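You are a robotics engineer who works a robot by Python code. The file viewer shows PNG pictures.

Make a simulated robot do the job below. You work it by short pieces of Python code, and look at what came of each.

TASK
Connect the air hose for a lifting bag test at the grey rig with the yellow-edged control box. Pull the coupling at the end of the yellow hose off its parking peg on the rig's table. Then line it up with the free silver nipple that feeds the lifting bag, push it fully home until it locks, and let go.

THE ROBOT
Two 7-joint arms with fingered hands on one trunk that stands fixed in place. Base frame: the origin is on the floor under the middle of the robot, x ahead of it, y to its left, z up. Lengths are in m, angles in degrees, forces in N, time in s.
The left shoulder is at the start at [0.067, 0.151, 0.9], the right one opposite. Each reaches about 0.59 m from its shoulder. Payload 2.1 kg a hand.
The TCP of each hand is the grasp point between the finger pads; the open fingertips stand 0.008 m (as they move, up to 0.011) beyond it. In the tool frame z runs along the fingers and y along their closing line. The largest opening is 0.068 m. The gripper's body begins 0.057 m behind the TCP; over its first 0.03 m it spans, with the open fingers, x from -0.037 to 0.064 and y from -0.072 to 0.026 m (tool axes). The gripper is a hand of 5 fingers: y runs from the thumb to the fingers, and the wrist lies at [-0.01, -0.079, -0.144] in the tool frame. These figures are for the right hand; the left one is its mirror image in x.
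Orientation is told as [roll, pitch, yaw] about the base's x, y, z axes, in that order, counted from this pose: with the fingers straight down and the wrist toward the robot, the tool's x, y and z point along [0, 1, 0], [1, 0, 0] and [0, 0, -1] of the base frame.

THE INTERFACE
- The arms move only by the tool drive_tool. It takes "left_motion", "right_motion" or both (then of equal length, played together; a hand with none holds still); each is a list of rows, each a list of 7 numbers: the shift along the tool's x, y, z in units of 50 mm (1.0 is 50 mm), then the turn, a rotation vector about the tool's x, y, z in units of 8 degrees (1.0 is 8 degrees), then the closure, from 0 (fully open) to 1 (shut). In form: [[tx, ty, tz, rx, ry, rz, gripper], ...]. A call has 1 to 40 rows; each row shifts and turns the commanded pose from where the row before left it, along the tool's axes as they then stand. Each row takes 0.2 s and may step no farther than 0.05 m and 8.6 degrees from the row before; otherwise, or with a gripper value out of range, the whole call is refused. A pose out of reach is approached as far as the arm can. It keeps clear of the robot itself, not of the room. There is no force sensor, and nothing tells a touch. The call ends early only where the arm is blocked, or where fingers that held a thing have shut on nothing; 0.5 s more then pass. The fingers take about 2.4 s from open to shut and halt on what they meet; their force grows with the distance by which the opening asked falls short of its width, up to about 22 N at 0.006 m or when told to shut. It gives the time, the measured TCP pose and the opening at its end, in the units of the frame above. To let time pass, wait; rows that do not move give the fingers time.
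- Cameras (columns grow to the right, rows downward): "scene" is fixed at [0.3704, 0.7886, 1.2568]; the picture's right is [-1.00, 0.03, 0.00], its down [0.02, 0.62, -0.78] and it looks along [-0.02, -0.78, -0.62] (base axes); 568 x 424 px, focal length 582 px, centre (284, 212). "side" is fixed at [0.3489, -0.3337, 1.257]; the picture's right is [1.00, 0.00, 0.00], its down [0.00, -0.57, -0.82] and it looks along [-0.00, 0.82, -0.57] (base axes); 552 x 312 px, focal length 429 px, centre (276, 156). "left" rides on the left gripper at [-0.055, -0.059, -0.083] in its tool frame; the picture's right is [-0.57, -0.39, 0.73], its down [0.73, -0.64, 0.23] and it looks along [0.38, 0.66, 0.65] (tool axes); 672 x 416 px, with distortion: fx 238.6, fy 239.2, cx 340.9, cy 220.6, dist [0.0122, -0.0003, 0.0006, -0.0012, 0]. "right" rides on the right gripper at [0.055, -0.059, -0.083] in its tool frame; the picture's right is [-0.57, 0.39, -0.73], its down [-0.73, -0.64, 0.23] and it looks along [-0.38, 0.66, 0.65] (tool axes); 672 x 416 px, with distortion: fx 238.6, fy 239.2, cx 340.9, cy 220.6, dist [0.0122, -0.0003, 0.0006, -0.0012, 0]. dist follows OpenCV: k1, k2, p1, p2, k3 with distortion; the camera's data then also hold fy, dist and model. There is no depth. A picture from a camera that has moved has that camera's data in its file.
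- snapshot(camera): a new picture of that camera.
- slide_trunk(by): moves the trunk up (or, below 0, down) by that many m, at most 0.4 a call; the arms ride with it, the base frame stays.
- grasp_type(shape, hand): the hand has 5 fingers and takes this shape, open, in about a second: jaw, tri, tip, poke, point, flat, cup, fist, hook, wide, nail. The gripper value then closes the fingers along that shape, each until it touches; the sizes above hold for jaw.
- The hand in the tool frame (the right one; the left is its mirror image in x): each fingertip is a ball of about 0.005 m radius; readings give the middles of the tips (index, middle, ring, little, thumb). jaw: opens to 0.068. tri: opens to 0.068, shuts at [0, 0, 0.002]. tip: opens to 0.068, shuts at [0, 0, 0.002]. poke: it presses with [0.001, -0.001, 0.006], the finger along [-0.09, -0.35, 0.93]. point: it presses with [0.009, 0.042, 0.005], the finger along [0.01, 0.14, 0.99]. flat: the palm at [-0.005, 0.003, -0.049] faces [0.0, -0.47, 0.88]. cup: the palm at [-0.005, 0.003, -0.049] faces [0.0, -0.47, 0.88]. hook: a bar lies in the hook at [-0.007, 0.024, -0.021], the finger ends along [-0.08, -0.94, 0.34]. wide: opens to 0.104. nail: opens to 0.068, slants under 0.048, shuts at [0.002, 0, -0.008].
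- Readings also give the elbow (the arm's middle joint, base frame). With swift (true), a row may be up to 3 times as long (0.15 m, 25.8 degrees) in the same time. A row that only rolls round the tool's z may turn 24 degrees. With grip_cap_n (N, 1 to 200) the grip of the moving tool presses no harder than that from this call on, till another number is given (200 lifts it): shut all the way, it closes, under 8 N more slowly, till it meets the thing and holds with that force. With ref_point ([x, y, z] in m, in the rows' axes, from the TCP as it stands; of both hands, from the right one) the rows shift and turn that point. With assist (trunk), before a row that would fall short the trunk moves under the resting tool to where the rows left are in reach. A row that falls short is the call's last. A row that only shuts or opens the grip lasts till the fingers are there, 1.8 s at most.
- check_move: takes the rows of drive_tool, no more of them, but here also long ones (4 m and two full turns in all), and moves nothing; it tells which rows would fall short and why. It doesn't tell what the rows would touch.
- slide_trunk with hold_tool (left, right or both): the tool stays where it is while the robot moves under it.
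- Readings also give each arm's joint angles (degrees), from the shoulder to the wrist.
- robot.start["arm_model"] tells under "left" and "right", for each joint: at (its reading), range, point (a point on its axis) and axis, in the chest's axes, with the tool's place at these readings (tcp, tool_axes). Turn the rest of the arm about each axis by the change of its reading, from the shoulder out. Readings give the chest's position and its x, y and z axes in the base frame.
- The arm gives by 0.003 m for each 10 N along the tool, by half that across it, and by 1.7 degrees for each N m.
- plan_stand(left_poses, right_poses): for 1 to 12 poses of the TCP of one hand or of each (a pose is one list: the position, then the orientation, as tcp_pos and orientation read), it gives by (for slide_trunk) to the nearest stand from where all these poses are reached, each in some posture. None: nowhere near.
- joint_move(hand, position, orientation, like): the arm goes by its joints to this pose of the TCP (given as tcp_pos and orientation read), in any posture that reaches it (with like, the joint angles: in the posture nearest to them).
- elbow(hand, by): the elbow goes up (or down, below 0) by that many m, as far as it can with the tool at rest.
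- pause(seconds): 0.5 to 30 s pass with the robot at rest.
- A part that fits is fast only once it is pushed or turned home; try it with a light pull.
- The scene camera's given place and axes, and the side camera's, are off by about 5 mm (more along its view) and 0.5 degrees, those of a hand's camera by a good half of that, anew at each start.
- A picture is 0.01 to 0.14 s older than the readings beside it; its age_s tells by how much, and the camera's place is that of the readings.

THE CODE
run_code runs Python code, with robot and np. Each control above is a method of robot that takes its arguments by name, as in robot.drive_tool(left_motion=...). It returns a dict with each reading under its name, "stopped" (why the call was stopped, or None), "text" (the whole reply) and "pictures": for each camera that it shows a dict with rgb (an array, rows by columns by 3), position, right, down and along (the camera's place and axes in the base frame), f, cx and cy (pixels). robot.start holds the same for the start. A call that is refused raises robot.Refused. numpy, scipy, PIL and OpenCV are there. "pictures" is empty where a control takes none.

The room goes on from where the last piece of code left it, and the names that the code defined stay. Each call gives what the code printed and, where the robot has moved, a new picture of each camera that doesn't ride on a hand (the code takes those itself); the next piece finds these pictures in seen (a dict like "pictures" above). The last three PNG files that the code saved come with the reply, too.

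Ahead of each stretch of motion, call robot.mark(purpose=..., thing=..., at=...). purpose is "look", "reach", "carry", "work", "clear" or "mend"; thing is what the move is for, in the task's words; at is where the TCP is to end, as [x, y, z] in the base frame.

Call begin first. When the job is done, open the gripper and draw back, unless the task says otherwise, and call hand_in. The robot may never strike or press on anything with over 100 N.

Request:
begin()

```text
The code runs in /workdir/runs/start0.
time_s: 0.0
left_tcp_pos: [0.2337, 0.3441, 0.9333]
left_orientation: [-0.1, 0.1, 0.1]
left_gripper_width: 0.0677
left_shape: jaw
left_fingertips: [[-0.0036, 0.0373, 0.002], [0.0072, 0.0385, 0.0029], [0.0187, 0.0389, -0.0002], [0.0274, 0.0374, -0.0127], [0.0002, -0.0387, 0.0013]]
left_joint angles: [-20.0, 81.9, 96.0, 110.9, 97.1, -115.8, 14.1]
left_elbow: [0.0611, 0.3743, 0.8953]
right_tcp_pos: [0.4262, 0.0512, 0.9384]
right_orientation: [-0.1, 0.0, 0.1]
right_gripper_width: 0.0675
right_shape: jaw
right_fingertips: [[0.0033, 0.0383, 0.0018], [-0.007, 0.0392, 0.0032], [-0.0178, 0.039, 0.0009], [-0.0272, 0.0366, -0.0119], [-0.0005, -0.0387, 0.0009]]
right_joint angles: [127.1, -0.1, -74.9, 64.7, -107.6, 98.0, -118.1]
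right_elbow: [0.263, -0.1261, 0.999]
trunk travel left (down, up): [-0.143, 0.761]
chest position: [0.0521, 0.0027, 0.904]
chest axes: [[0.9769, -0.0007, -0.2139], [0.0002, 1.0, -0.0023], [0.2139, 0.0022, 0.9769]]
at 0 s; pictures: scene, side
```

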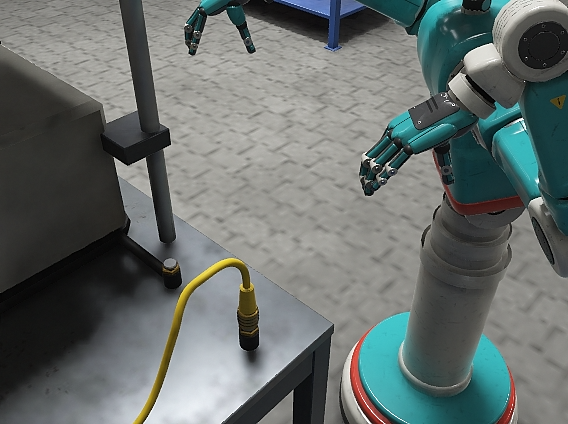

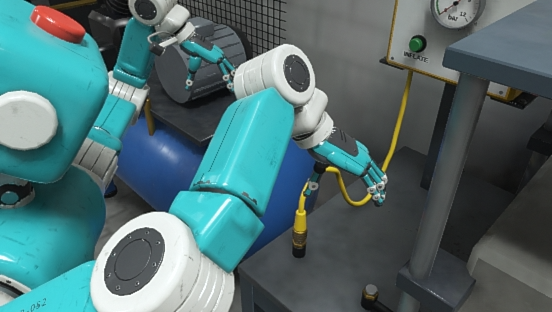

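```python
from PIL import Image
import json
print(robot.start.keys())
print(robot.start['arm_model'])
P={}
for c in ['scene','side','left','right']:
    r=robot.snapshot(camera=c)
    P[c]=r['pictures'][c]
    print(c,{k:v for k,v in P[c].items() if k!='rgb'})
def save(p,name,box=None,s=2):
    im=Image.fromarray(np.asarray(p['rgb']).astype('uint8'))
    if box: im=im.crop(box)
    im=im.resize((int(im.width*s),int(im.height*s)),Image.LANCZOS); im.save(name)
save(P['scene'],'a.png',(130,220,300,380),6)
save(P['left'],'b.png',None,2)
save(P['right'],'c.png',None,2)
```

```text
dict_keys(['stopped', 'text', 'time_s', 'left_tcp_pos', 'left_orientation', 'left_gripper_width', 'left_shape', 'left_fingertips', 'left_joint angles', 'left_elbow', 'right_tcp_pos', 'right_orientation', 'right_gripper_width', 'right_shape', 'right_fingertips', 'right_joint angles', 'right_elbow', 'trunk travel left (down, up)', 'chest position', 'chest axes', 'pictures', 'arm_model'])
{'left': {'at': [-19.95, 81.87, 96.04, 110.87, 97.11, -115.85, 14.11], 'range': [[-66.0, 170.0], [-23.0, 147.0], [-147.0, 147.0], [2.0, 144.0], [-164.0, 164.0], [-115.0, 115.0], [-172.0, 172.0]], 'point': [[0.0159, 0.0896, -0.0002], [0.0159, 0.1487, 0.0], [0.0127, 0.2136, -0.0086], [0.0112, 0.3685, -0.0042], [0.0273, 0.3788, 0.0624], [0.0595, 0.3482, 0.1921], [0.1013, 0.3484, 0.1565]], 'axis': [[0.0005, -1.0, -0.0023], [0.9415, 0.0012, -0.337], [0.0482, -0.9902, 0.1309], [0.9714, 0.0159, -0.237], [-0.2345, 0.2233, -0.9461], [-0.1579, -0.9691, -0.1896], [-0.761, -0.0029, 0.6488]], 'slides': [False, False, False, False, False, False, False], 'tcp': [0.1681, 0.3389, 0.0689], 'tool_axes': [[-0.0003, 1.0, 0.0041], [0.9761, -0.0006, 0.2173], [0.2173, 0.0041, -0.9761]]}, 'right': {'at': [127.07, -0.08, -74.85, 64.74, -107.62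, 98.05, -118.05], 'range': [[-66.0, 170.0], [-23.0, 147.0], [-147.0, 147.0], [2.0, 144.0], [-164.0, 164.0], [-115.0, 115.0], [-172.0, 172.0]], 'point': [[0.016, -0.0938, -0.0006], [0.016, -0.153, -0.0007], [0.0681, -0.1529, 0.039], [0.1856, -0.1284, 0.137], [0.2182, -0.0825, 0.1775], [0.2448, 0.0371, 0.2389], [0.2867, 0.0373, 0.2033]], 'axis': [[0.0005, -1.0, -0.0023], [0.6063, 0.0021, -0.7952], [0.7952, 0.0005, 0.6063], [-0.5848, -0.2633, 0.7672], [0.1946, 0.8726, 0.4479], [-0.5734, 0.4717, -0.6699], [0.7607, 0.003, -0.6491]], 'slides': [False, False, False, False, False, False, False], 'tcp': [0.3534, 0.0475, 0.1158], 'tool_axes': [[-0.0013, 1.0, 0.0032], [0.9762, 0.0005, 0.2169], [0.2169, 0.0034, -0.9762]]}}
scene {'position': array([0.3704, 0.7886, 1.2568]), 'right': array([-0.9995,  0.0308,  0.    ]), 'down': array([ 0.0192,  0.6238, -0.7814]), 'along': array([-0.0241, -0.781 , -0.6241]), 'f': 582.5, 'cx': 284.0, 'cy': 212.0, 'age_s': 0.109}
side {'position': array([ 0.3489, -0.3337,  1.257 ]), 'right': array([1.e+00, 5.e-04, 0.e+00]), 'down': array([ 3.000e-04, -5.713e-01, -8.207e-01]), 'along': array([-4.000e-04,  8.207e-01, -5.713e-01]), 'f': 428.6, 'cx': 276.0, 'cy': 156.0, 'age_s': 0.098}
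left {'position': array([0.1767, 0.2878, 1.0163]), 'right': array([-0.3881, -0.5664, -0.727 ]), 'down': array([-0.6398,  0.7334, -0.2297]), 'along': array([ 0.6633,  0.376 , -0.647 ]), 'f': 238.6, 'cx': 340.9, 'cy': 220.6, 'fy': 239.2, 'dist': array([ 0.0122, -0.0003,  0.0006, -0.0012,  0.    ]), 'model': 'radial', 'age_s': 0.11}
right {'position': array([0.367 , 0.1068, 1.0232]), 'right': array([ 0.3891, -0.5635,  0.7288]), 'down': array([-0.6394, -0.7348, -0.2267]), 'along': array([ 0.6632, -0.3778, -0.6462]), 'f': 238.6, 'cx': 340.9, 'cy': 220.6, 'fy': 239.2, 'dist': array([ 0.0122, -0.0003,  0.0006, -0.0012,  0.    ]), 'model': 'radial', 'age_s': 0.097}
at 0 s; pictures: a.png, b.png, c.png
```

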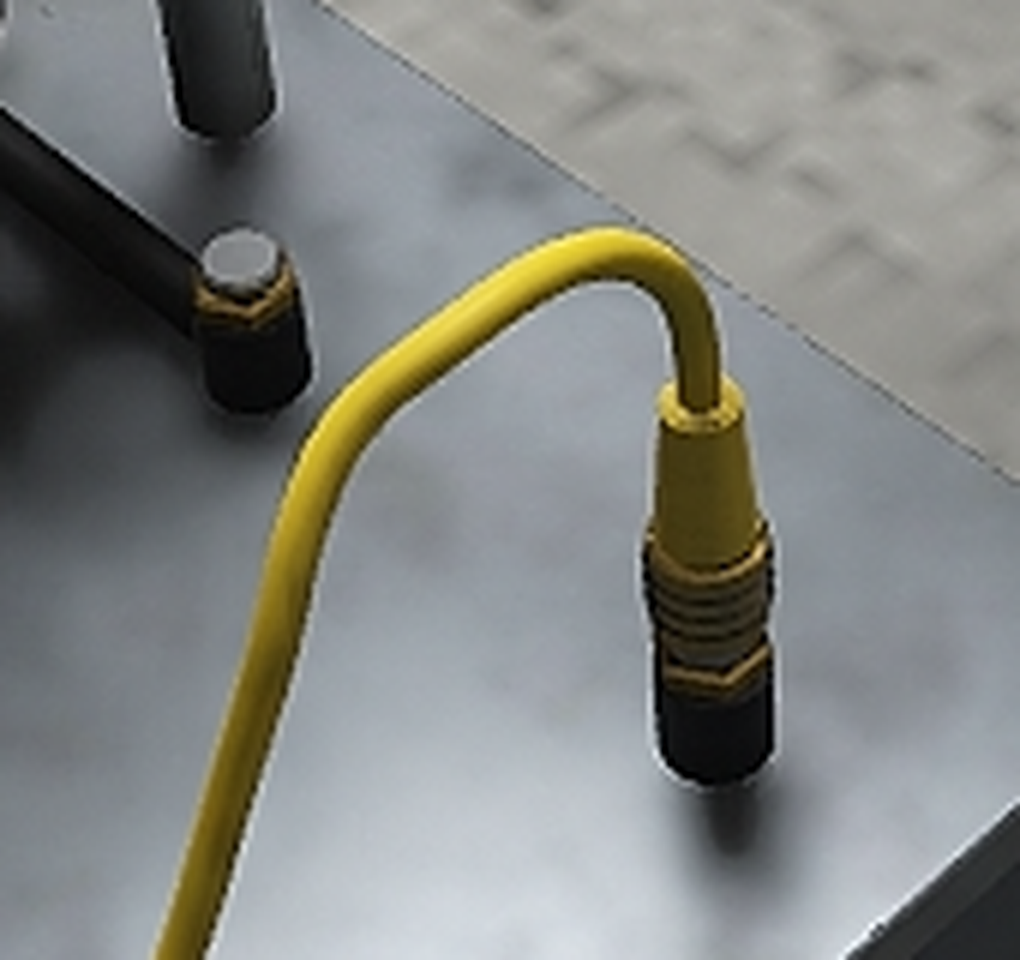

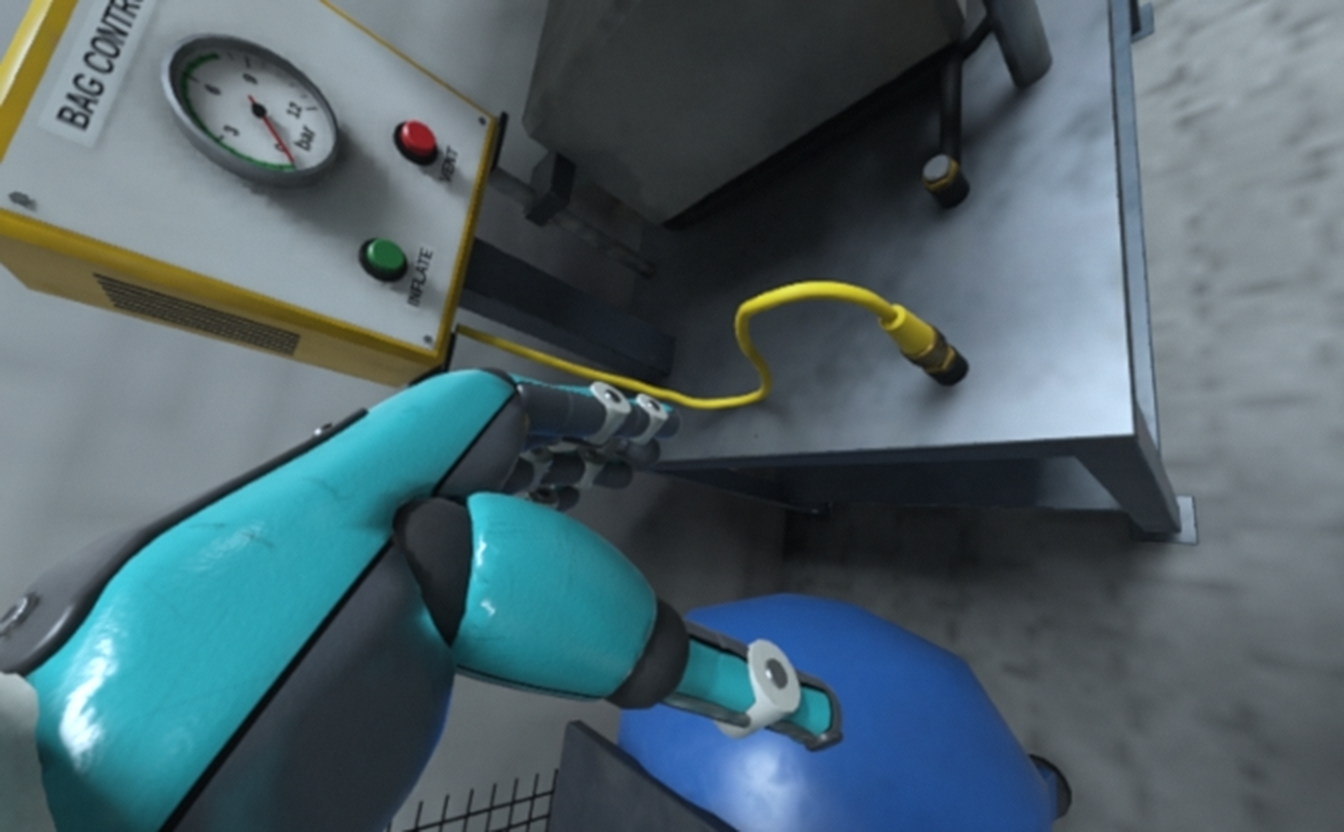

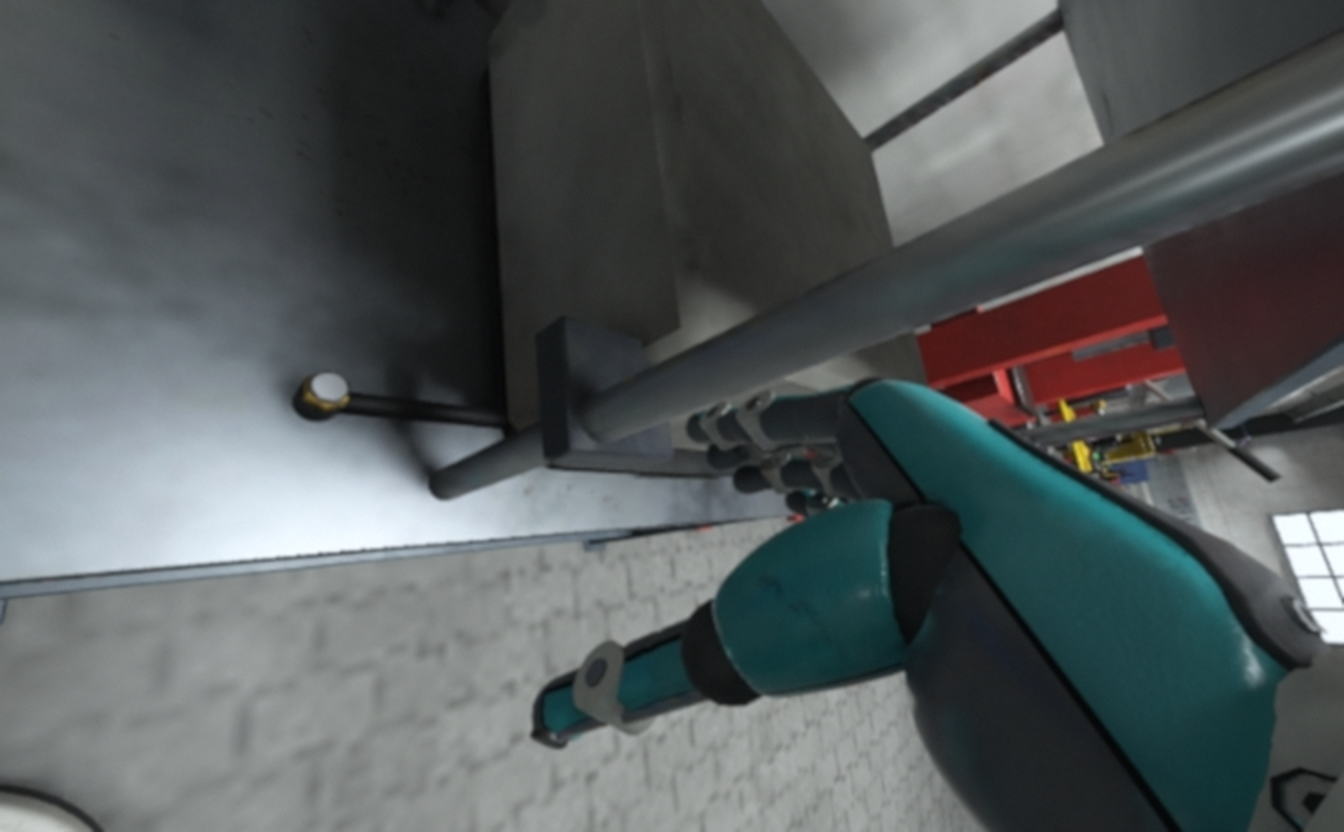

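```python
def avg(c,n=6):
    ims=[];
    for i in range(n):
        p=robot.snapshot(camera=c)['pictures'][c]; ims.append(np.asarray(p['rgb']).astype(float))
    p=dict(p); p['rgb']=np.mean(ims,0); return p
for c in ['scene','side','left','right']: P[c]=avg(c,4)
P0=dict(P)
from PIL import ImageDraw
def crop(p,box,s,gamma=0.7,step=10):
    a=np.asarray(p['rgb']).astype(float); a=255*(a/255)**gamma
    im=Image.fromarray(a.astype('uint8')).crop(box)
    im=im.resize((int(im.width*s),int(im.height*s)),Image.BICUBIC)
    d=ImageDraw.Draw(im)
    for x in range((box[0]//step+1)*step,box[2],step):
        X=(x-box[0]+0.5)*s; d.line([(X,0),(X,8)],fill='red'); d.text((X+2,8),str(x),fill='red')
    for y in range((box[1]//step+1)*step,box[3],step):
        Y=(y-box[1]+0.5)*s; d.line([(0,Y),(8,Y)],fill='red'); d.text((10,Y-4),str(y),fill='red')
    return im
crop(P['side'],(270,150,420,312),6).save('a.png')
crop(P['left'],(410,60,510,210),7).save('b.png')
crop(P['right'],(130,170,190,230),12).save('c.png')
```

```text
at 0 s; pictures: a.png, b.png, c.png
```

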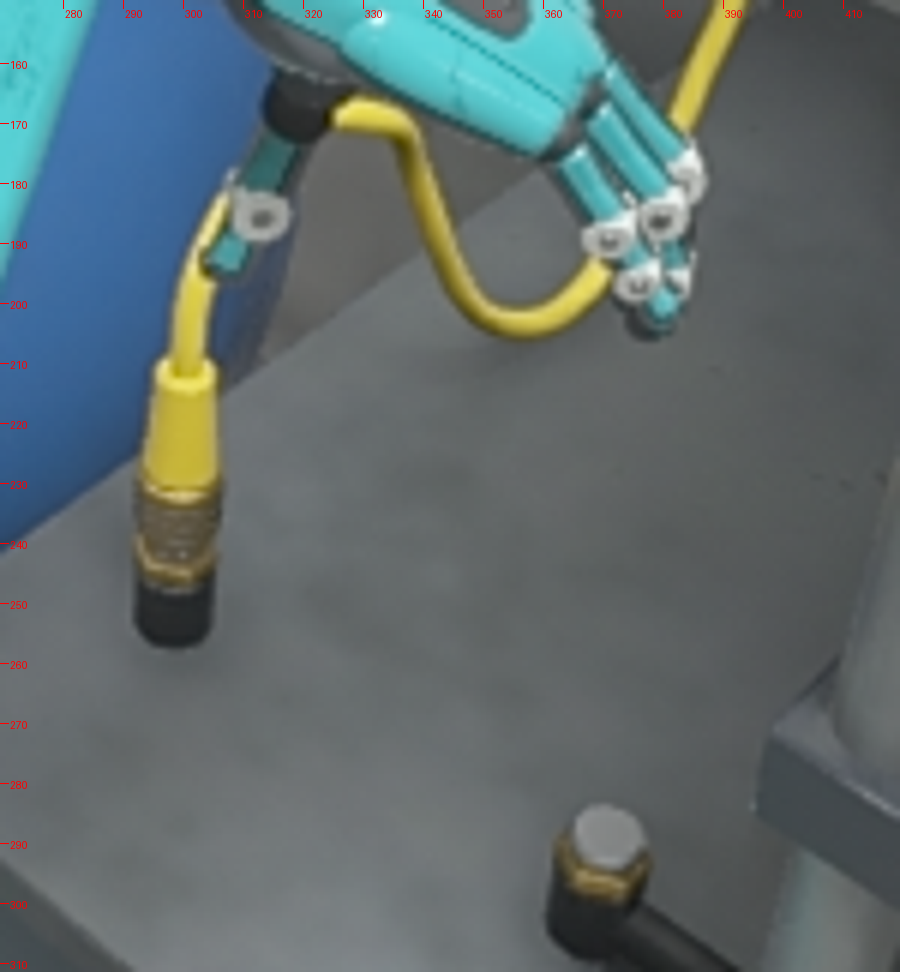

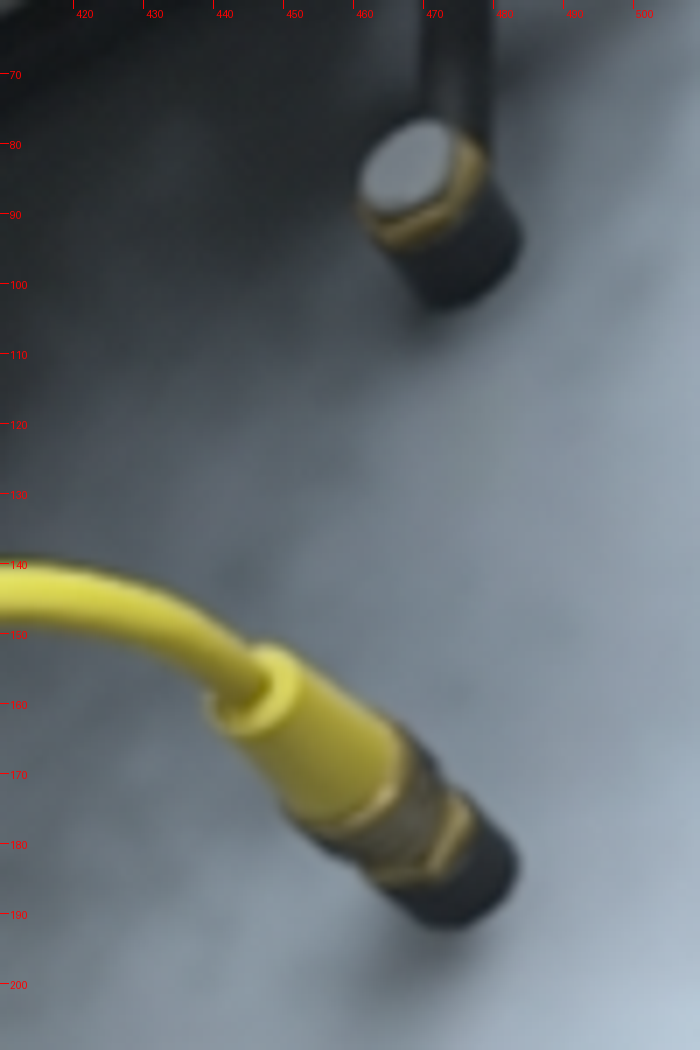

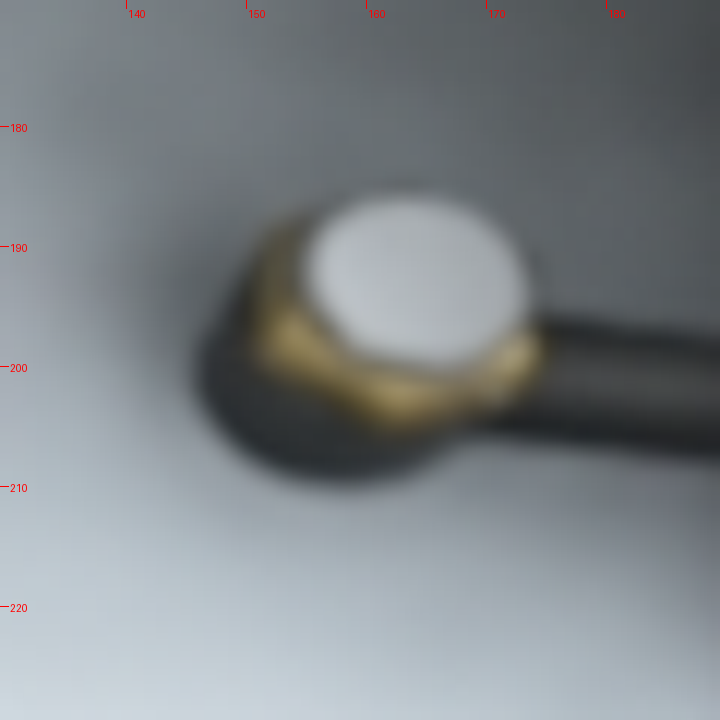

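```python
import cv2
from scipy.spatial.transform import Rotation as Rot
np.set_printoptions(precision=4,suppress=True,linewidth=150)
def Kd(p):
    off=0 if 'dist' in p else 0.5
    K=np.array([[p['f'],0,p['cx']-off],[0,p.get('fy',p['f']),p['cy']-off],[0,0,1.]])
    return K,np.asarray(p.get('dist',np.zeros(5)),float)
def Rc(p): return np.array([p['right'],p['down'],p['along']]).T
def ray(p,uv):
    K,d=Kd(p); n=cv2.undistortPoints(np.array([[uv]],float),K,d)[0,0]
    v=Rc(p)@np.array([n[0],n[1],1]); return np.array(p['position']),v/np.linalg.norm(v)
def proj(p,X):
    K,d=Kd(p); X=np.atleast_2d(X); Xc=(X-p['position'])@Rc(p)
    return cv2.projectPoints(Xc.astype(float),np.zeros(3),np.zeros(3),K,d)[0][:,0]
def tri(obs):
    A=np.zeros((3,3));b=np.zeros(3)
    for p,uv in obs:
        o,v=ray(p,uv); M=np.eye(3)-np.outer(v,v); A+=M;b+=M@o
    X=np.linalg.solve(A,b)
    return X,[np.round(proj(p,X)[0]-uv,1) for p,uv in obs]
def onz(p,uv,z):
    o,v=ray(p,uv); return o+v*(z-o[2])/v[2]
nip=[(P['scene'],(130+240/6-.5,220+256/6-.5)),(P['side'],(270+608/6-.5,150+836/6-.5)),(P['left'],(410+406/7-.5,60+165/7-.5)),(P['right'],(130+416/12-.5,170+279/12-.5))]
print('nip',tri(nip)); print(tri(nip[:2])); print(tri(nip[2:]))
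top=[(P['scene'],(130+700/6-.5,220+402/6-.5)),(P['side'],(270+187/6-.5,150+372/6-.5)),(P['left'],(410+253/7-.5,60+691/7-.5))]
print('boot top',tri(top),tri(top[:2]))
base=[(P['scene'],(130+716/6-.5,220+742/6-.5)),(P['side'],(270+173/6-.5,150+622/6-.5)),(P['left'],(410+462/7-.5,60+877/7-.5))]
print('peg base',tri(base),tri(base[:2]))
nb=[(P['scene'],(130+259/6-.5,220+376/6-.5)),(P['side'],(270+590/6-.5,150+925/6-.5)),(P['left'],(410+464/7-.5,60+254/7-.5)),(P['right'],(130+332/12-.5,170+385/12-.5))]
print('nip base',tri(nb))
save(P['scene'],'a.png',None,2.5);save(P['side'],'b.png',None,2.5)
crop(P['scene'],(220,265,280,365),11).save('c.png')
```

```text
nip (array([0.5173, 0.145 , 0.6449]), [array([3.8, 1.9]), array([ 2. , -1.2]), array([ 0.4, -0.7]), array([ 2.4, -0.2])])
(array([0.5183, 0.1428, 0.6456]), [array([3.3, 0.6]), array([ 2.9, -0.4])])
(array([0.5146, 0.1466, 0.6468]), [array([ 0.4, -0.1]), array([ 0. , -0.4])])
boot top (array([0.3985, 0.2648, 0.7138]), [array([2.9, 1.5]), array([ 1.5, -0.4]), array([ 0.2, -1.6])]) (array([0.3989, 0.2631, 0.7145]), [array([2.6, 0.1]), array([ 1.8, -0.1])])
peg base (array([0.3982, 0.2648, 0.6005]), [array([3.4, 1.2]), array([ 1.7, -0.3]), array([-0. , -1.3])]) (array([0.3988, 0.2635, 0.6014]), [array([3. , 0.1]), array([ 2. , -0.1])])
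nip base (array([0.5176, 0.1448, 0.6036]), [array([3.6, 1.1]), array([ 2.2, -1. ]), array([0.7, 0.1]), array([ 2.3, -0.6])])
at 0 s; pictures: a.png, b.png, c.png
```

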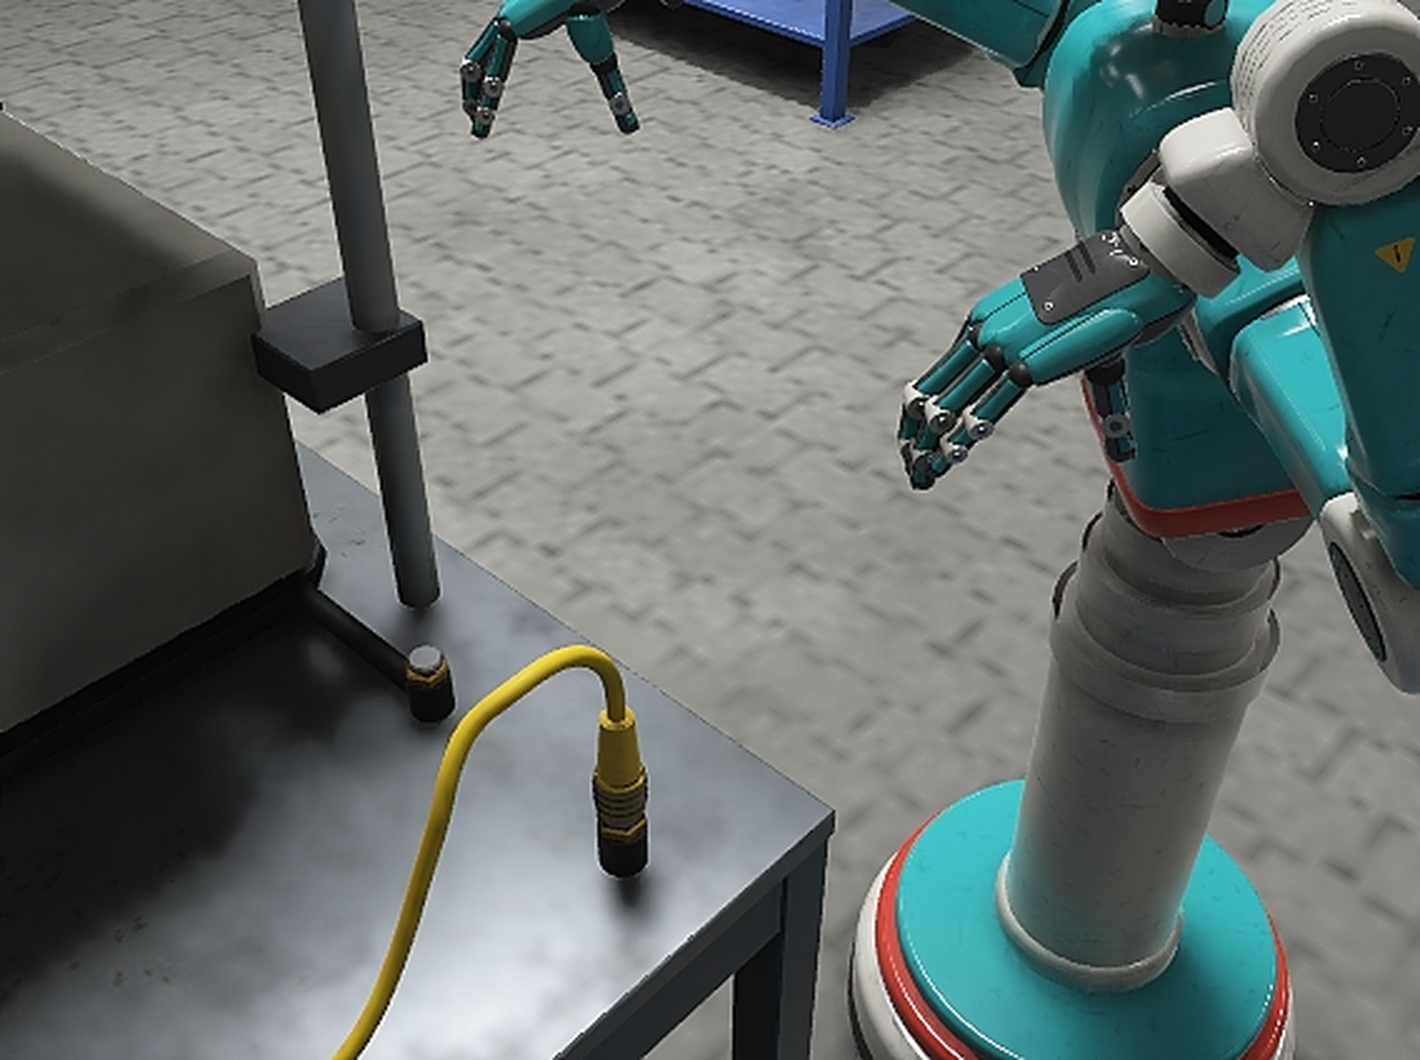

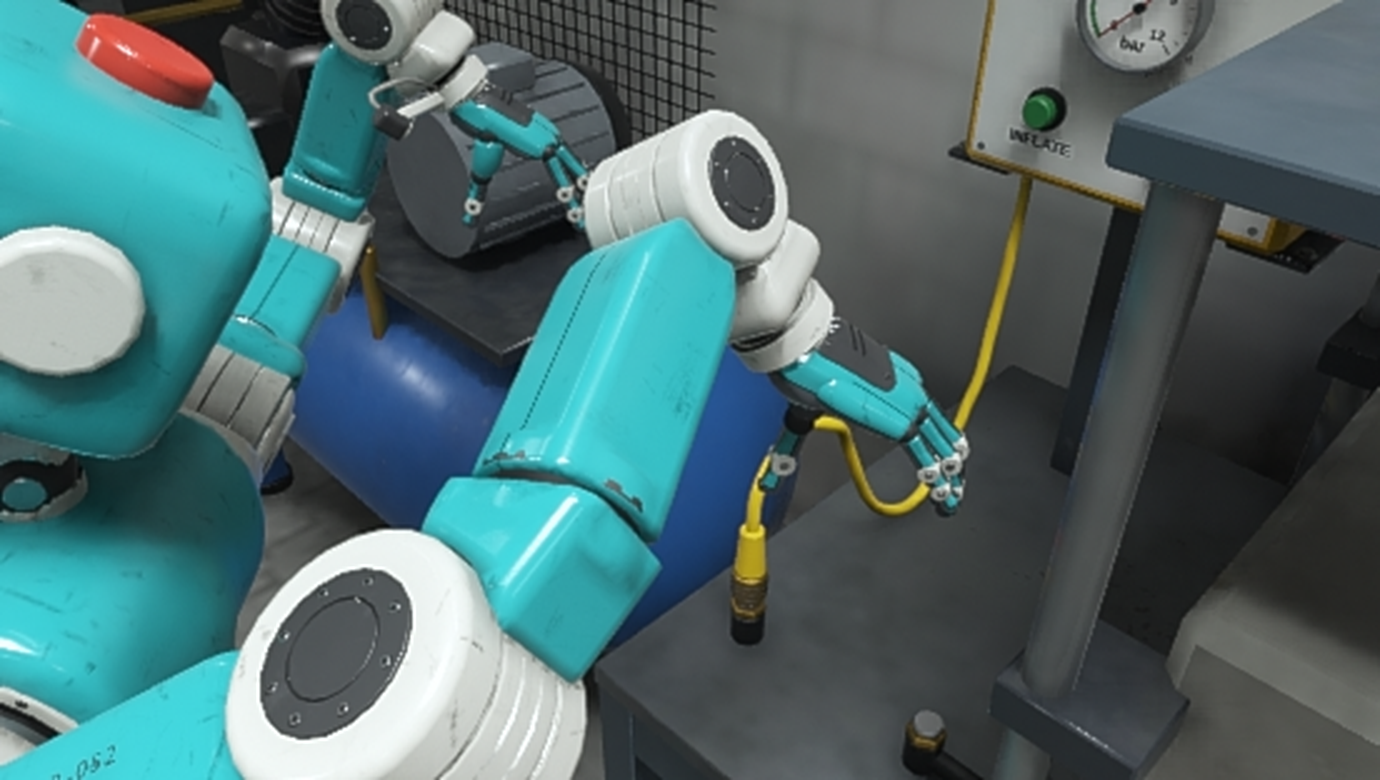

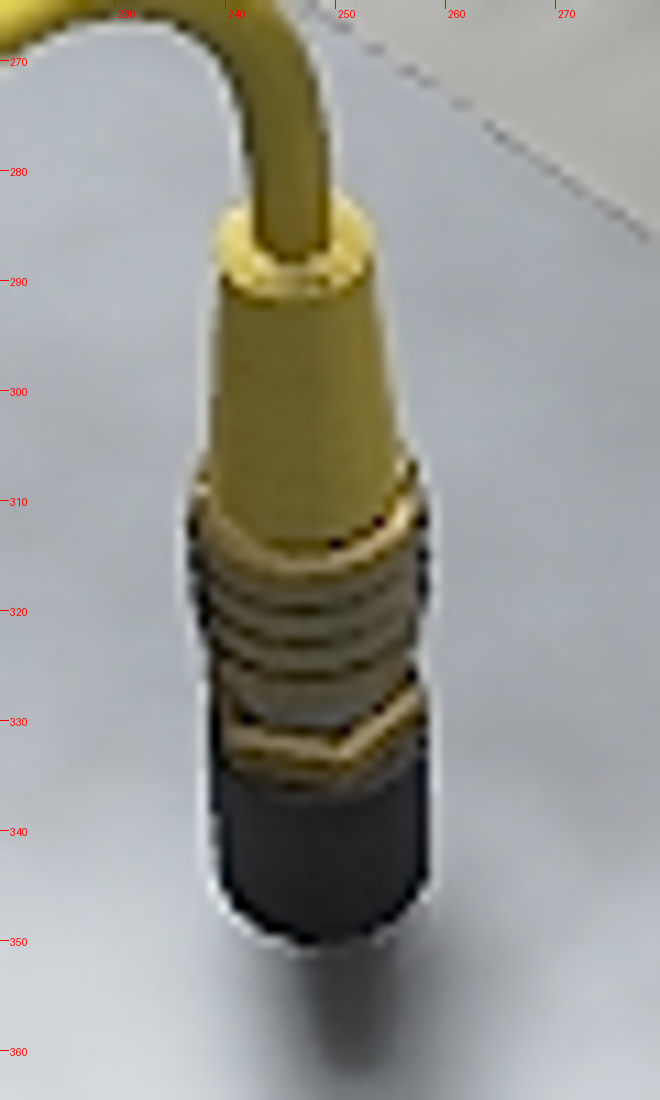

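```python
S,D,L,R=P['scene'],P['side'],P['left'],P['right']
print('table corner',tri([(S,(834/2.5,811/2.5)),(D,(598/2.5,660/2.5)),(L,(1134/2,433/2))]))
print('table edge pts',onz(S,(300/2.5,441/2.5),0.6),onz(S,(555/2.5,1058/2.5),0.6))
print('pole base',tri([(S,(419/2.5,594/2.5)),(L,(1030/2,68/2)),(R,(447/2,483/2))]))
print('guide top corner',tri([(S,(424/2.5,321/2.5)),(R,(571/2,455/2))]))
print('guide top corner2',tri([(S,(316/2.5,375/2.5)),(R,(565/2,318/2))]))
print('pole at guide',tri([(S,(376/2.5,320/2.5)),(D,(1052/2.5,683/2.5))]))
print('hose start',tri([(D,(1027/2.5,180/2.5)),(L,(458/2,329/2))]))
print('hose low',tri([(D,(893/2.5,508/2.5)),(L,(755/2,398/2))]))
# hose via epipolar matching scene/left
hs=np.array([(246,280),(243,268),(232,262),(220,265),(205,275),(190,286),(181,300),(176,322),(169,350),(160,380),(150,403),(140,420)],float)
hl=np.array([(890,312),(865,297),(835,289),(800,291),(770,299),(748,308),(741,322),(744,342),(758,362),(767,380),(763,393),(740,401),(700,404)],float)/2
from scipy.interpolate import interp1d
hli=interp1d(np.arange(len(hl)),hl,axis=0,kind='cubic')(np.linspace(0,len(hl)-1,200))
for uv in hs:
    best=min(((sum(np.linalg.norm(e) for e in tri([(S,uv),(L,q)])[1]),i) for i,q in enumerate(hli)))
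    print(uv,best,tri([(S,uv),(L,hli[best[1]])])[0])
def overlay(p,box,s,circles,gamma=0.7):
    im=crop(p,box,s,gamma); d=ImageDraw.Draw(im)
    for c in circles:
        C,r=np.array(c[0]),c[1]; col=c[2] if len(c)>2 else 'red'
        t=np.linspace(0,2*np.pi,48)
        uv=proj(p,C+r*np.c_[np.cos(t),np.sin(t),0*t])
        for u in uv:
            x,y=(u[0]-box[0]+.5)*s,(u[1]-box[1]+.5)*s; d.ellipse([x-1,y-1,x+1,y+1],fill=col)
    return im
c=onz(S,(246.2,286.5),0.714);print(c)
prof=[(0.714,0.0095),(0.672,0.0125),(0.672,0.0148),(0.649,0.0148),(0.637,0.0125),(0.63,0.014),(0.6,0.014)]
overlay(S,(220,265,280,365),11,[((c[0],c[1],z),r) for z,r in prof]).save('a.png')
c=onz(S,nip[0][1],0.646);print(c)
prof2=[(0.646,0.0098),(0.637,0.0098),(0.63,0.014),(0.6,0.014)]
overlay(S,(150,245,195,300),16,[((c[0],c[1],z),r) for z,r in prof2]).save('b.png')
c=onz(D,nip[1][1],0.646);print(c)
overlay(D,(350,275,390,312),18,[((c[0],c[1],z),r) for z,r in prof2]).save('c.png')
```

```text
table corner (array([0.2772, 0.2342, 0.6013]), [array([2.4, 0.7]), array([-0.1,  0.4]), array([-2.6, -2.1])])
table edge pts [ 0.661 -0.153  0.6  ] [0.4343 0.3853 0.6   ]
pole base (array([0.5413, 0.0381, 0.6032]), [array([1.8, 0.9]), array([-0.1, -0.4]), array([ 1.5, -1. ])])
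guide top corner (array([0.5123, 0.0372, 0.8145]), [array([2.1, 1.5]), array([ 3.1, -1.7])])
guide top corner2 (array([0.5678, 0.0925, 0.815 ]), [array([0.7, 0.6]), array([ 1. , -0.4])])
pole at guide (array([0.5403, 0.0351, 0.8157]), [array([2.3, 0.8]), array([ 2.7, -0.7])])
hose start (array([0.6303, 0.4998, 0.8952]), [array([ 0.3, -2.7]), array([3.2, 0.2])])
hose low (array([0.5368, 0.4084, 0.6107]), [array([ 0.8, -1. ]), array([1.3, 0.3])])
[246. 280.] (np.float64(0.0), 9) [0.4017 0.2661 0.7296]
[243. 268.] (np.float64(0.0), 111) [0.4004 0.3301 0.8127]
[232. 262.] (np.float64(0.0), 55) [0.4151 0.2943 0.7881]
[220. 265.] (np.float64(3.0329607744040845), 73) [0.4265 0.3093 0.796 ]
[205. 275.] (np.float64(3.942869093635264), 75) [0.444  0.3121 0.7827]
[190. 286.] (np.float64(4.223519325114036), 75) [0.4624 0.3137 0.7668]
[181. 300.] (np.float64(0.0), 64) [0.4784 0.306  0.7385]
[176. 322.] (np.float64(0.0), 109) [0.4796 0.3436 0.7426]
[169. 350.] (np.float64(0.24142135623730954), 125) [0.4902 0.3564 0.709 ]
[160. 380.] (np.float64(0.323606797749979), 139) [0.5045 0.3682 0.6684]
[150. 403.] (np.float64(0.0), 149) [0.5188 0.3792 0.6382]
[140. 420.] (np.float64(0.0), 155) [0.5327 0.3881 0.6166]
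[0.4021 0.2623 0.714 ]
[0.5232 0.1419 0.646 ]
[0.5131 0.1416 0.646 ]
at 0 s; pictures: a.png, b.png, c.png
```

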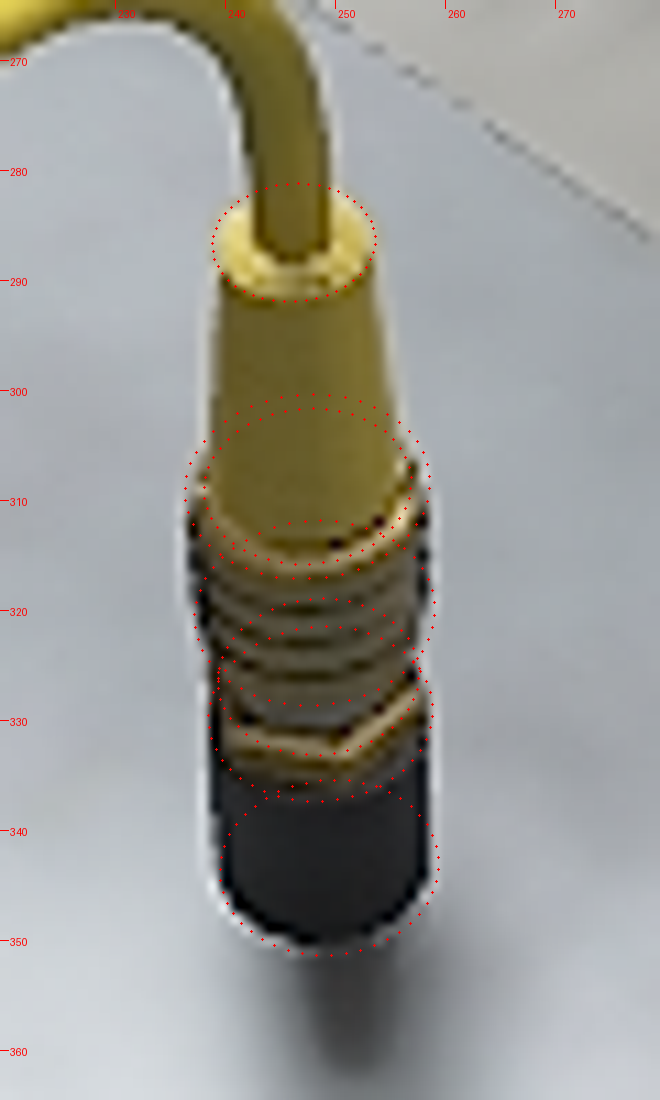

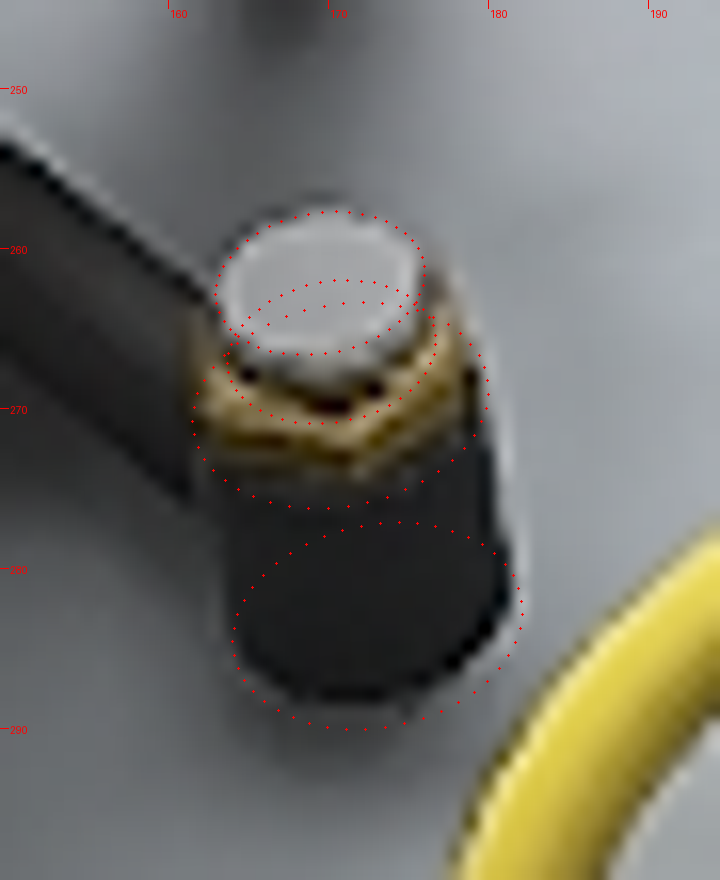

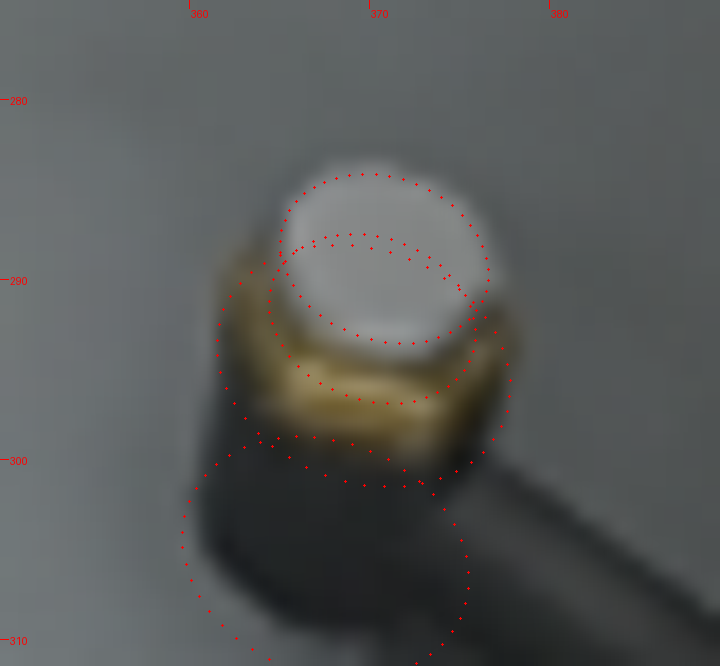

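```python
R0=np.array([[0,1,0],[1,0,0],[0,0,-1.]]).T
def ori2R(o): return Rot.from_euler('xyz',o,degrees=True).as_matrix()@R0
def R2ori(Rm): return Rot.from_matrix(Rm@R0.T).as_euler('xyz',degrees=True)
def Rside(psi,th):
    psi,th=np.radians([psi,th])
    z=np.array([np.cos(psi)*np.cos(th),np.sin(psi)*np.cos(th),-np.sin(th)]); y=np.array([-np.sin(psi),np.cos(psi),0]); return np.c_[np.cross(y,z),y,z]
AM=robot.start['arm_model']['left']
def fk(q,st=robot.start):
    T=np.eye(4); pts=[]
    for i in range(7):
        a=np.array(AM['axis'][i]);p=np.array(AM['point'][i]); pts.append(T[:3,:3]@p+T[:3,3])
        Rr=Rot.from_rotvec(a/np.linalg.norm(a)*np.radians(q[i]-AM['at'][i])).as_matrix()
        Ti=np.eye(4);Ti[:3,:3]=Rr;Ti[:3,3]=p-Rr@p; T=T@Ti
    C=np.array(st['chest axes']).T; c=np.array(st['chest position'])
    return c+C@(T[:3,:3]@AM['tcp']+T[:3,3]), C@T[:3,:3]@np.array(AM['tool_axes']).T, c+np.array(pts)@C.T
from scipy.optimize import least_squares
rng=np.array(AM['range'])
def ik(p,Rm,q0,w=1e-4,st=robot.start):
    q0=np.clip(q0,rng[:,0]+.1,rng[:,1]-.1)
    def f(q):
        a,b,_=fk(q,st); return np.r_[(a-p)*10,Rot.from_matrix(b@Rm.T).as_rotvec(),w*(q-q0),0.2*w*(q-rng.mean(1))]
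    s=least_squares(f,q0,bounds=(rng[:,0],rng[:,1])); return s.x,np.linalg.norm(s.fun[:6])
def rows_from(poses,p,Rm,g):
    rows=[]
    for i,(pn,Rn) in enumerate(poses):
        gi=g[i] if hasattr(g,'__len__') else g
        rows.append([*(Rm.T@(pn-p)/0.05),*(Rot.from_matrix(Rm.T@Rn).as_rotvec(degrees=True)/8),gi]); p,Rm=pn,Rn
    return [[float(v) for v in r] for r in rows]
def slerp(Ra,Rb,t): return Ra@Rot.from_rotvec(Rot.from_matrix(Ra.T@Rb).as_rotvec()*t).as_matrix()
st=robot.start; p0=np.array(st['left_tcp_pos']); Rs=ori2R(st['left_orientation'])
peg=np.array([0.398,0.265,0.662]); nipp=np.array([0.516,0.146,0.662])
for th in (20,30):
  for psi in (-70,-55,-40,-25,-10):
    Rg=Rside(psi,th); q=np.array(st['left_joint angles'])
    pre=peg-0.07*Rg[:,2]
    for t in np.linspace(0,1,8)[1:]: q,e=ik(p0+(pre-p0)*t,slerp(Rs,Rg,t),q)
    q1,e1=ik(peg,Rg,q); q2,e2=ik(nipp,Rg,q1)
    print(th,psi,q1.round(),round(e1,3),q2.round(),round(e2,3),'elb',fk(q1)[2][3].round(2),fk(q2)[2][3].round(2))
```

```text
20 -70 [ 15.  30.  23.  77.  96. -60.  -0.] 0.0 [ 43.  13.   6.  56.  77. -45.   2.] 0.0 elb [0.1  0.27 0.72] [0.2  0.2  0.73]
20 -55 [  8.  19.  29.  93.  79. -49.  14.] 0.0 [ 35.   2.  14.  73.  51. -37.  20.] 0.0 elb [0.08 0.23 0.7 ] [0.17 0.17 0.71]
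20 -40 [  6.   7.  32. 104.  57. -41.  29.] 0.0 [ 33. -13.  24.  81.  26. -30.  30.] 0.0 elb [0.07 0.19 0.68] [0.17 0.11 0.71]
20 -25 [  8.  -7.  34. 111.  33. -36.  40.] 0.0 [ 33. -23.  26.  82. -11. -19.  59.] 0.0 elb [0.07 0.14 0.68] [0.16 0.08 0.72]
20 -10 [ 13. -23.  37. 113.  10. -28.  48.] 0.0 [ 33. -23.  16.  76. -75. -26. 128.] 0.0 elb [0.09 0.08 0.69] [0.16 0.07 0.72]
30 -70 [ 12.  36.  18.  85.  89. -54.   7.] 0.0 [ 43.  17.  -2.  64.  64. -44.  16.] 0.0 elb [0.09 0.28 0.73] [0.2  0.21 0.73]
30 -55 [  6.  26.  24.  99.  67. -47.  27.] 0.0 [ 35.   5.   8.  77.  34. -42.  35.] 0.0 elb [0.07 0.25 0.71] [0.18 0.17 0.71]
30 -40 [  5.  12.  27. 109.  41. -45.  43.] 0.0 [ 33. -10.  16.  84.   6. -38.  48.] 0.0 elb [0.06 0.21 0.69] [0.17 0.12 0.71]
30 -25 [  7.  -1.  27. 115.  15. -45.  57.] 0.0 [ 35. -23.  23.  84. -24. -31.  65.] 0.0 elb [0.07 0.16 0.68] [0.17 0.08 0.72]
30 -10 [ 15. -22.  34. 117.  -6. -41.  56.] 0.0 [ 36. -23.  15.  78. -62. -37. 110.] 0.0 elb [0.1  0.08 0.69] [0.17 0.07 0.72]
at 0 s; pictures: none, as the robot has not moved
```

```python
print('compressor plate corner',tri([(D,(502/2.5,358/2.5)),(L,(572/2,722/2))]))
print('box corner',tri([(D,(968/2.5,158/2.5)),(L,(443/2,362/2))]))
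Rg=Rside(-55,22); print(R2ori(Rg))
pre=peg-0.06*Rg[:,2]
def ease(n): 
    t=np.linspace(0,1,n+1)[1:]; return t*t*(3-2*t)
def bez(ps,t):
    ps=[np.array(p,float) for p in ps]
    while len(ps)>1: ps=[a*(1-t)+b*t for a,b in zip(ps[:-1],ps[1:])]
    return ps[0]
ctrl=[p0,np.array([0.30,0.36,0.82]),pre-0.05*Rg[:,2]+[0,0,0.02],pre]
poses=[(bez(ctrl,t),slerp(Rs,Rg,t)) for t in ease(18)]
rows=rows_from(poses,p0,Rs,0.0)
print(np.abs(rows).max(0))
q=np.array(st['left_joint angles'])
for p,Rm in poses:
    q,e=ik(p,Rm,q); pts=fk(q)[2]; print(p.round(3),q.round(),round(e,3),pts[3].round(2),pts[5].round(2))
more=[(peg,Rg),(peg+[0,0,0.035],Rg),(nipp+[0,0,0.035],Rg),(nipp-[0,0,0.01],Rg)]
print(robot.check_move(left_motion=rows_from(poses+more,p0,Rs,0.0))['text'])
```

```text
compressor plate corner (array([0.2154, 0.3462, 0.8949]), [array([  0.1, -38.8]), array([131.1, -53. ])])
box corner (array([0.5817, 0.5122, 0.9082]), [array([ 0.2, -2.2]), array([2.8, 0.1])])
[-68.  -0.  35.]
[0.1356 0.2089 0.4672 0.2156 0.6817 0.3172 0.    ]
[0.235 0.345 0.93 ] [ -18.   81.   92.  110.   96. -115.   14.] 0.0 [0.06 0.37 0.89] [0.16 0.36 1.07]
[0.24  0.346 0.922] [ -15.   79.   89.  111.   95. -113.   14.] 0.0 [0.06 0.37 0.89] [0.16 0.36 1.06]
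[0.248 0.347 0.908] [ -14.   77.   84.  112.   94. -110.   15.] 0.0 [0.06 0.37 0.88] [0.16 0.37 1.05]
[0.258 0.349 0.891] [ -12.   73.   79.  112.   93. -105.   15.] 0.0 [0.06 0.37 0.86] [0.17 0.37 1.03]
[0.268 0.35  0.871] [ -11.   69.   74.  113.   91. -101.   16.] 0.0 [0.05 0.36 0.85] [0.18 0.38 1.  ]
[0.28  0.351 0.849] [ -9.  64.  69. 112.  89. -96.  16.] 0.0 [0.05 0.36 0.83] [0.18 0.39 0.98]
[0.292 0.351 0.826] [ -8.  60.  63. 111.  87. -90.  17.] 0.0 [0.05 0.35 0.81] [0.19 0.4  0.95]
[0.304 0.35  0.803] [ -6.  55.  58. 110.  85. -85.  17.] 0.0 [0.05 0.34 0.79] [0.2  0.4  0.92]
[0.315 0.348 0.781] [ -4.  50.  54. 108.  83. -80.  17.] 0.0 [0.05 0.33 0.78] [0.2  0.41 0.89]
[0.325 0.344 0.76 ] [ -2.  46.  50. 106.  82. -76.  17.] 0.0 [0.05 0.32 0.76] [0.21 0.41 0.86]
[0.334 0.34  0.742] [ -1.  41.  47. 103.  82. -72.  16.] 0.0 [0.05 0.31 0.75] [0.21 0.41 0.83]
[0.343 0.335 0.726] [  1.  37.  44. 101.  81. -69.  16.] 0.0 [0.05 0.3  0.74] [0.21 0.4  0.8 ]
[0.35  0.329 0.712] [  2.  33.  43.  99.  82. -66.  15.] 0.0 [0.06 0.29 0.73] [0.22 0.4  0.78]
[0.355 0.324 0.702] [  3.  30.  42.  97.  82. -63.  15.] 0.0 [0.06 0.28 0.72] [0.22 0.39 0.76]
[0.36  0.319 0.694] [  4.  28.  41.  96.  82. -61.  15.] 0.0 [0.06 0.27 0.71] [0.22 0.39 0.75]
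[0.363 0.314 0.689] [  4.  26.  40.  95.  83. -60.  15.] 0.0 [0.06 0.26 0.71] [0.22 0.38 0.74]
[0.365 0.312 0.686] [  5.  24.  40.  94.  83. -59.  15.] 0.0 [0.06 0.26 0.71] [0.22 0.38 0.73]
[0.366 0.311 0.684] [  5.  24.  40.  94.  84. -58.  14.] 0.0 [0.06 0.26 0.71] [0.22 0.38 0.73]
every row is in reach
left fingertips at the last pose, as now bent (base frame): [[0.549, 0.163, 0.655], [0.548, 0.166, 0.645], [0.544, 0.172, 0.636], [0.533, 0.184, 0.631], [0.484, 0.121, 0.652]]
at 0 s; pictures: scene, side
```

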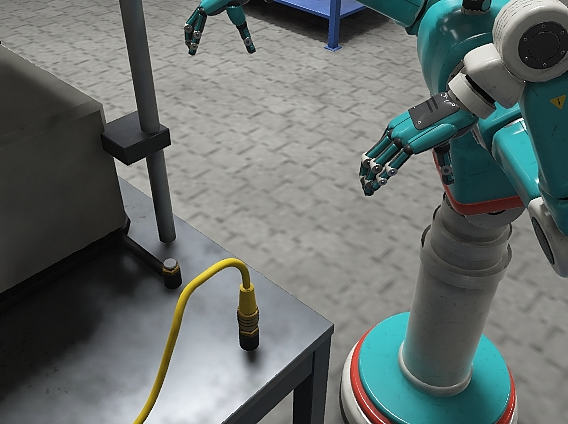

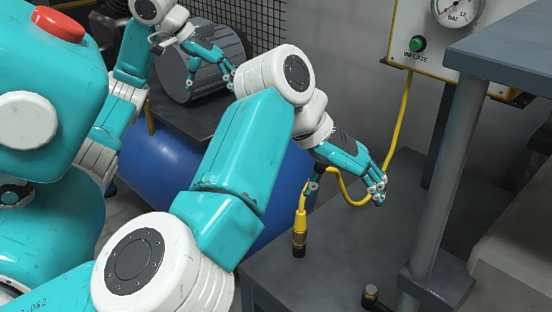

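```python
for z in (0.3,0.4,0.5,0.6,0.7,0.8):
    print(z,onz(D,(502/2.5,358/2.5),z),onz(L,(572/2,722/2),z),proj(D,onz(L,(572/2,722/2),z))*2.5,proj(L,onz(D,(502/2.5,358/2.5),z))*2,proj(S,onz(D,(502/2.5,358/2.5),z)), 'motor',onz(D,(520/2.5,150/2.5),z))
```

```text
0.3 [0.0437 1.1287 0.3   ] [0.6178 1.3745 0.3   ] [[837.0896 284.0579]] [[ 748.5325 1052.9918]] [[ 861.9259 1847.9443]] motor [-0.0403  2.0017  0.3   ]
0.4 [0.0756 0.9759 0.4   ] [0.5562 1.2228 0.4   ] [[814.9465 276.075 ]] [[ 761.2738 1028.2903]] [[ 725.9263 1361.0648]] motor [0.0004 1.7577 0.4   ]
0.5 [0.1075 0.8231 0.5   ] [0.4946 1.0711 0.5   ] [[787.73  266.263]] [[779.2192 993.5645]] [[623.7447 995.2542]] motor [0.0411 1.5137 0.5   ]
0.6 [0.1394 0.6703 0.6   ] [0.4331 0.9193 0.6   ] [[753.4709 253.912 ]] [[806.3896 941.1406]] [[544.1621 710.3481]] motor [0.0817 1.2696 0.6   ]
0.7 [0.1713 0.5174 0.7   ] [0.3715 0.7676 0.7   ] [[709.0295 237.8901]] [[852.4225 852.7701]] [[480.4279 482.1791]] motor [0.1224 1.0256 0.7   ]
0.8 [0.2031 0.3646 0.8   ] [0.3099 0.6159 0.8   ] [[649.0741 216.2752]] [[947.9152 671.4057]] [[428.2366 295.3338]] motor [0.1631 0.7815 0.8   ]
at 0 s; pictures: none, as the robot has not moved
```

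```python
robot.mark(purpose="reach",thing="coupling at the end of the yellow hose",at=[float(v) for v in peg])
r=robot.grasp_type(shape='tri',hand='left'); print(r['left_fingertips'])
p0=np.array(r['left_tcp_pos']); Rs=ori2R(r['left_orientation'])
poses=[(bez([p0]+ctrl[1:],t),slerp(Rs,Rg,t)) for t in ease(16)]
r=robot.drive_tool(left_motion=rows_from(poses,p0,Rs,0.0)); print(r['text'])
cmd=poses[-1]
L1=avg('left',4); r1=r
save(L1,'a.png',None,2)
```

```text
[[-0.0059, 0.0386, 0.0021], [0.0066, 0.0382, 0.0034], [0.0168, -0.0048, -0.0335], [0.0235, -0.0064, -0.036], [0.0002, -0.0387, 0.0013]]
time_s: 5.2
left_tcp_pos: [0.3649, 0.3086, 0.6849]
left_orientation: [-67.6, 0.0, 35.0]
left_gripper_width: 0.0642
left_shape: tri
left_fingertips: [[-0.0059, 0.0386, 0.0021], [0.0066, 0.0382, 0.0034], [0.0169, -0.0056, -0.0356], [0.0235, -0.0057, -0.0406], [0.0002, -0.0387, 0.0013]]
left_joint angles: [-8.3, 38.7, 28.4, 96.6, 99.7, -38.6, 15.0]
left_elbow: [0.0309, 0.2946, 0.7399]
right_tcp_pos: [0.4262, 0.0509, 0.9386]
right_orientation: [-0.1, 0.0, 0.1]
right_gripper_width: 0.0675
right_shape: jaw
right_fingertips: [[0.0033, 0.0383, 0.0018], [-0.007, 0.0392, 0.0032], [-0.0178, 0.039, 0.0009], [-0.0272, 0.0366, -0.0119], [-0.0005, -0.0387, 0.0009]]
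right_joint angles: [127.1, -0.1, -74.9, 64.6, -107.6, 98.1, -118.2]
right_elbow: [0.263, -0.1261, 0.999]
left joints allow a turn about the tool's z of: [80.0, -150.0]
trunk travel left (down, up): [-0.143, 0.761]
chest position: [0.0521, 0.0024, 0.904]
chest axes: [[0.9769, -0.0004, -0.2139], [0.0, 1.0, -0.002], [0.2139, 0.002, 0.9769]]
at 5 s; pictures: scene, side, a.png
```

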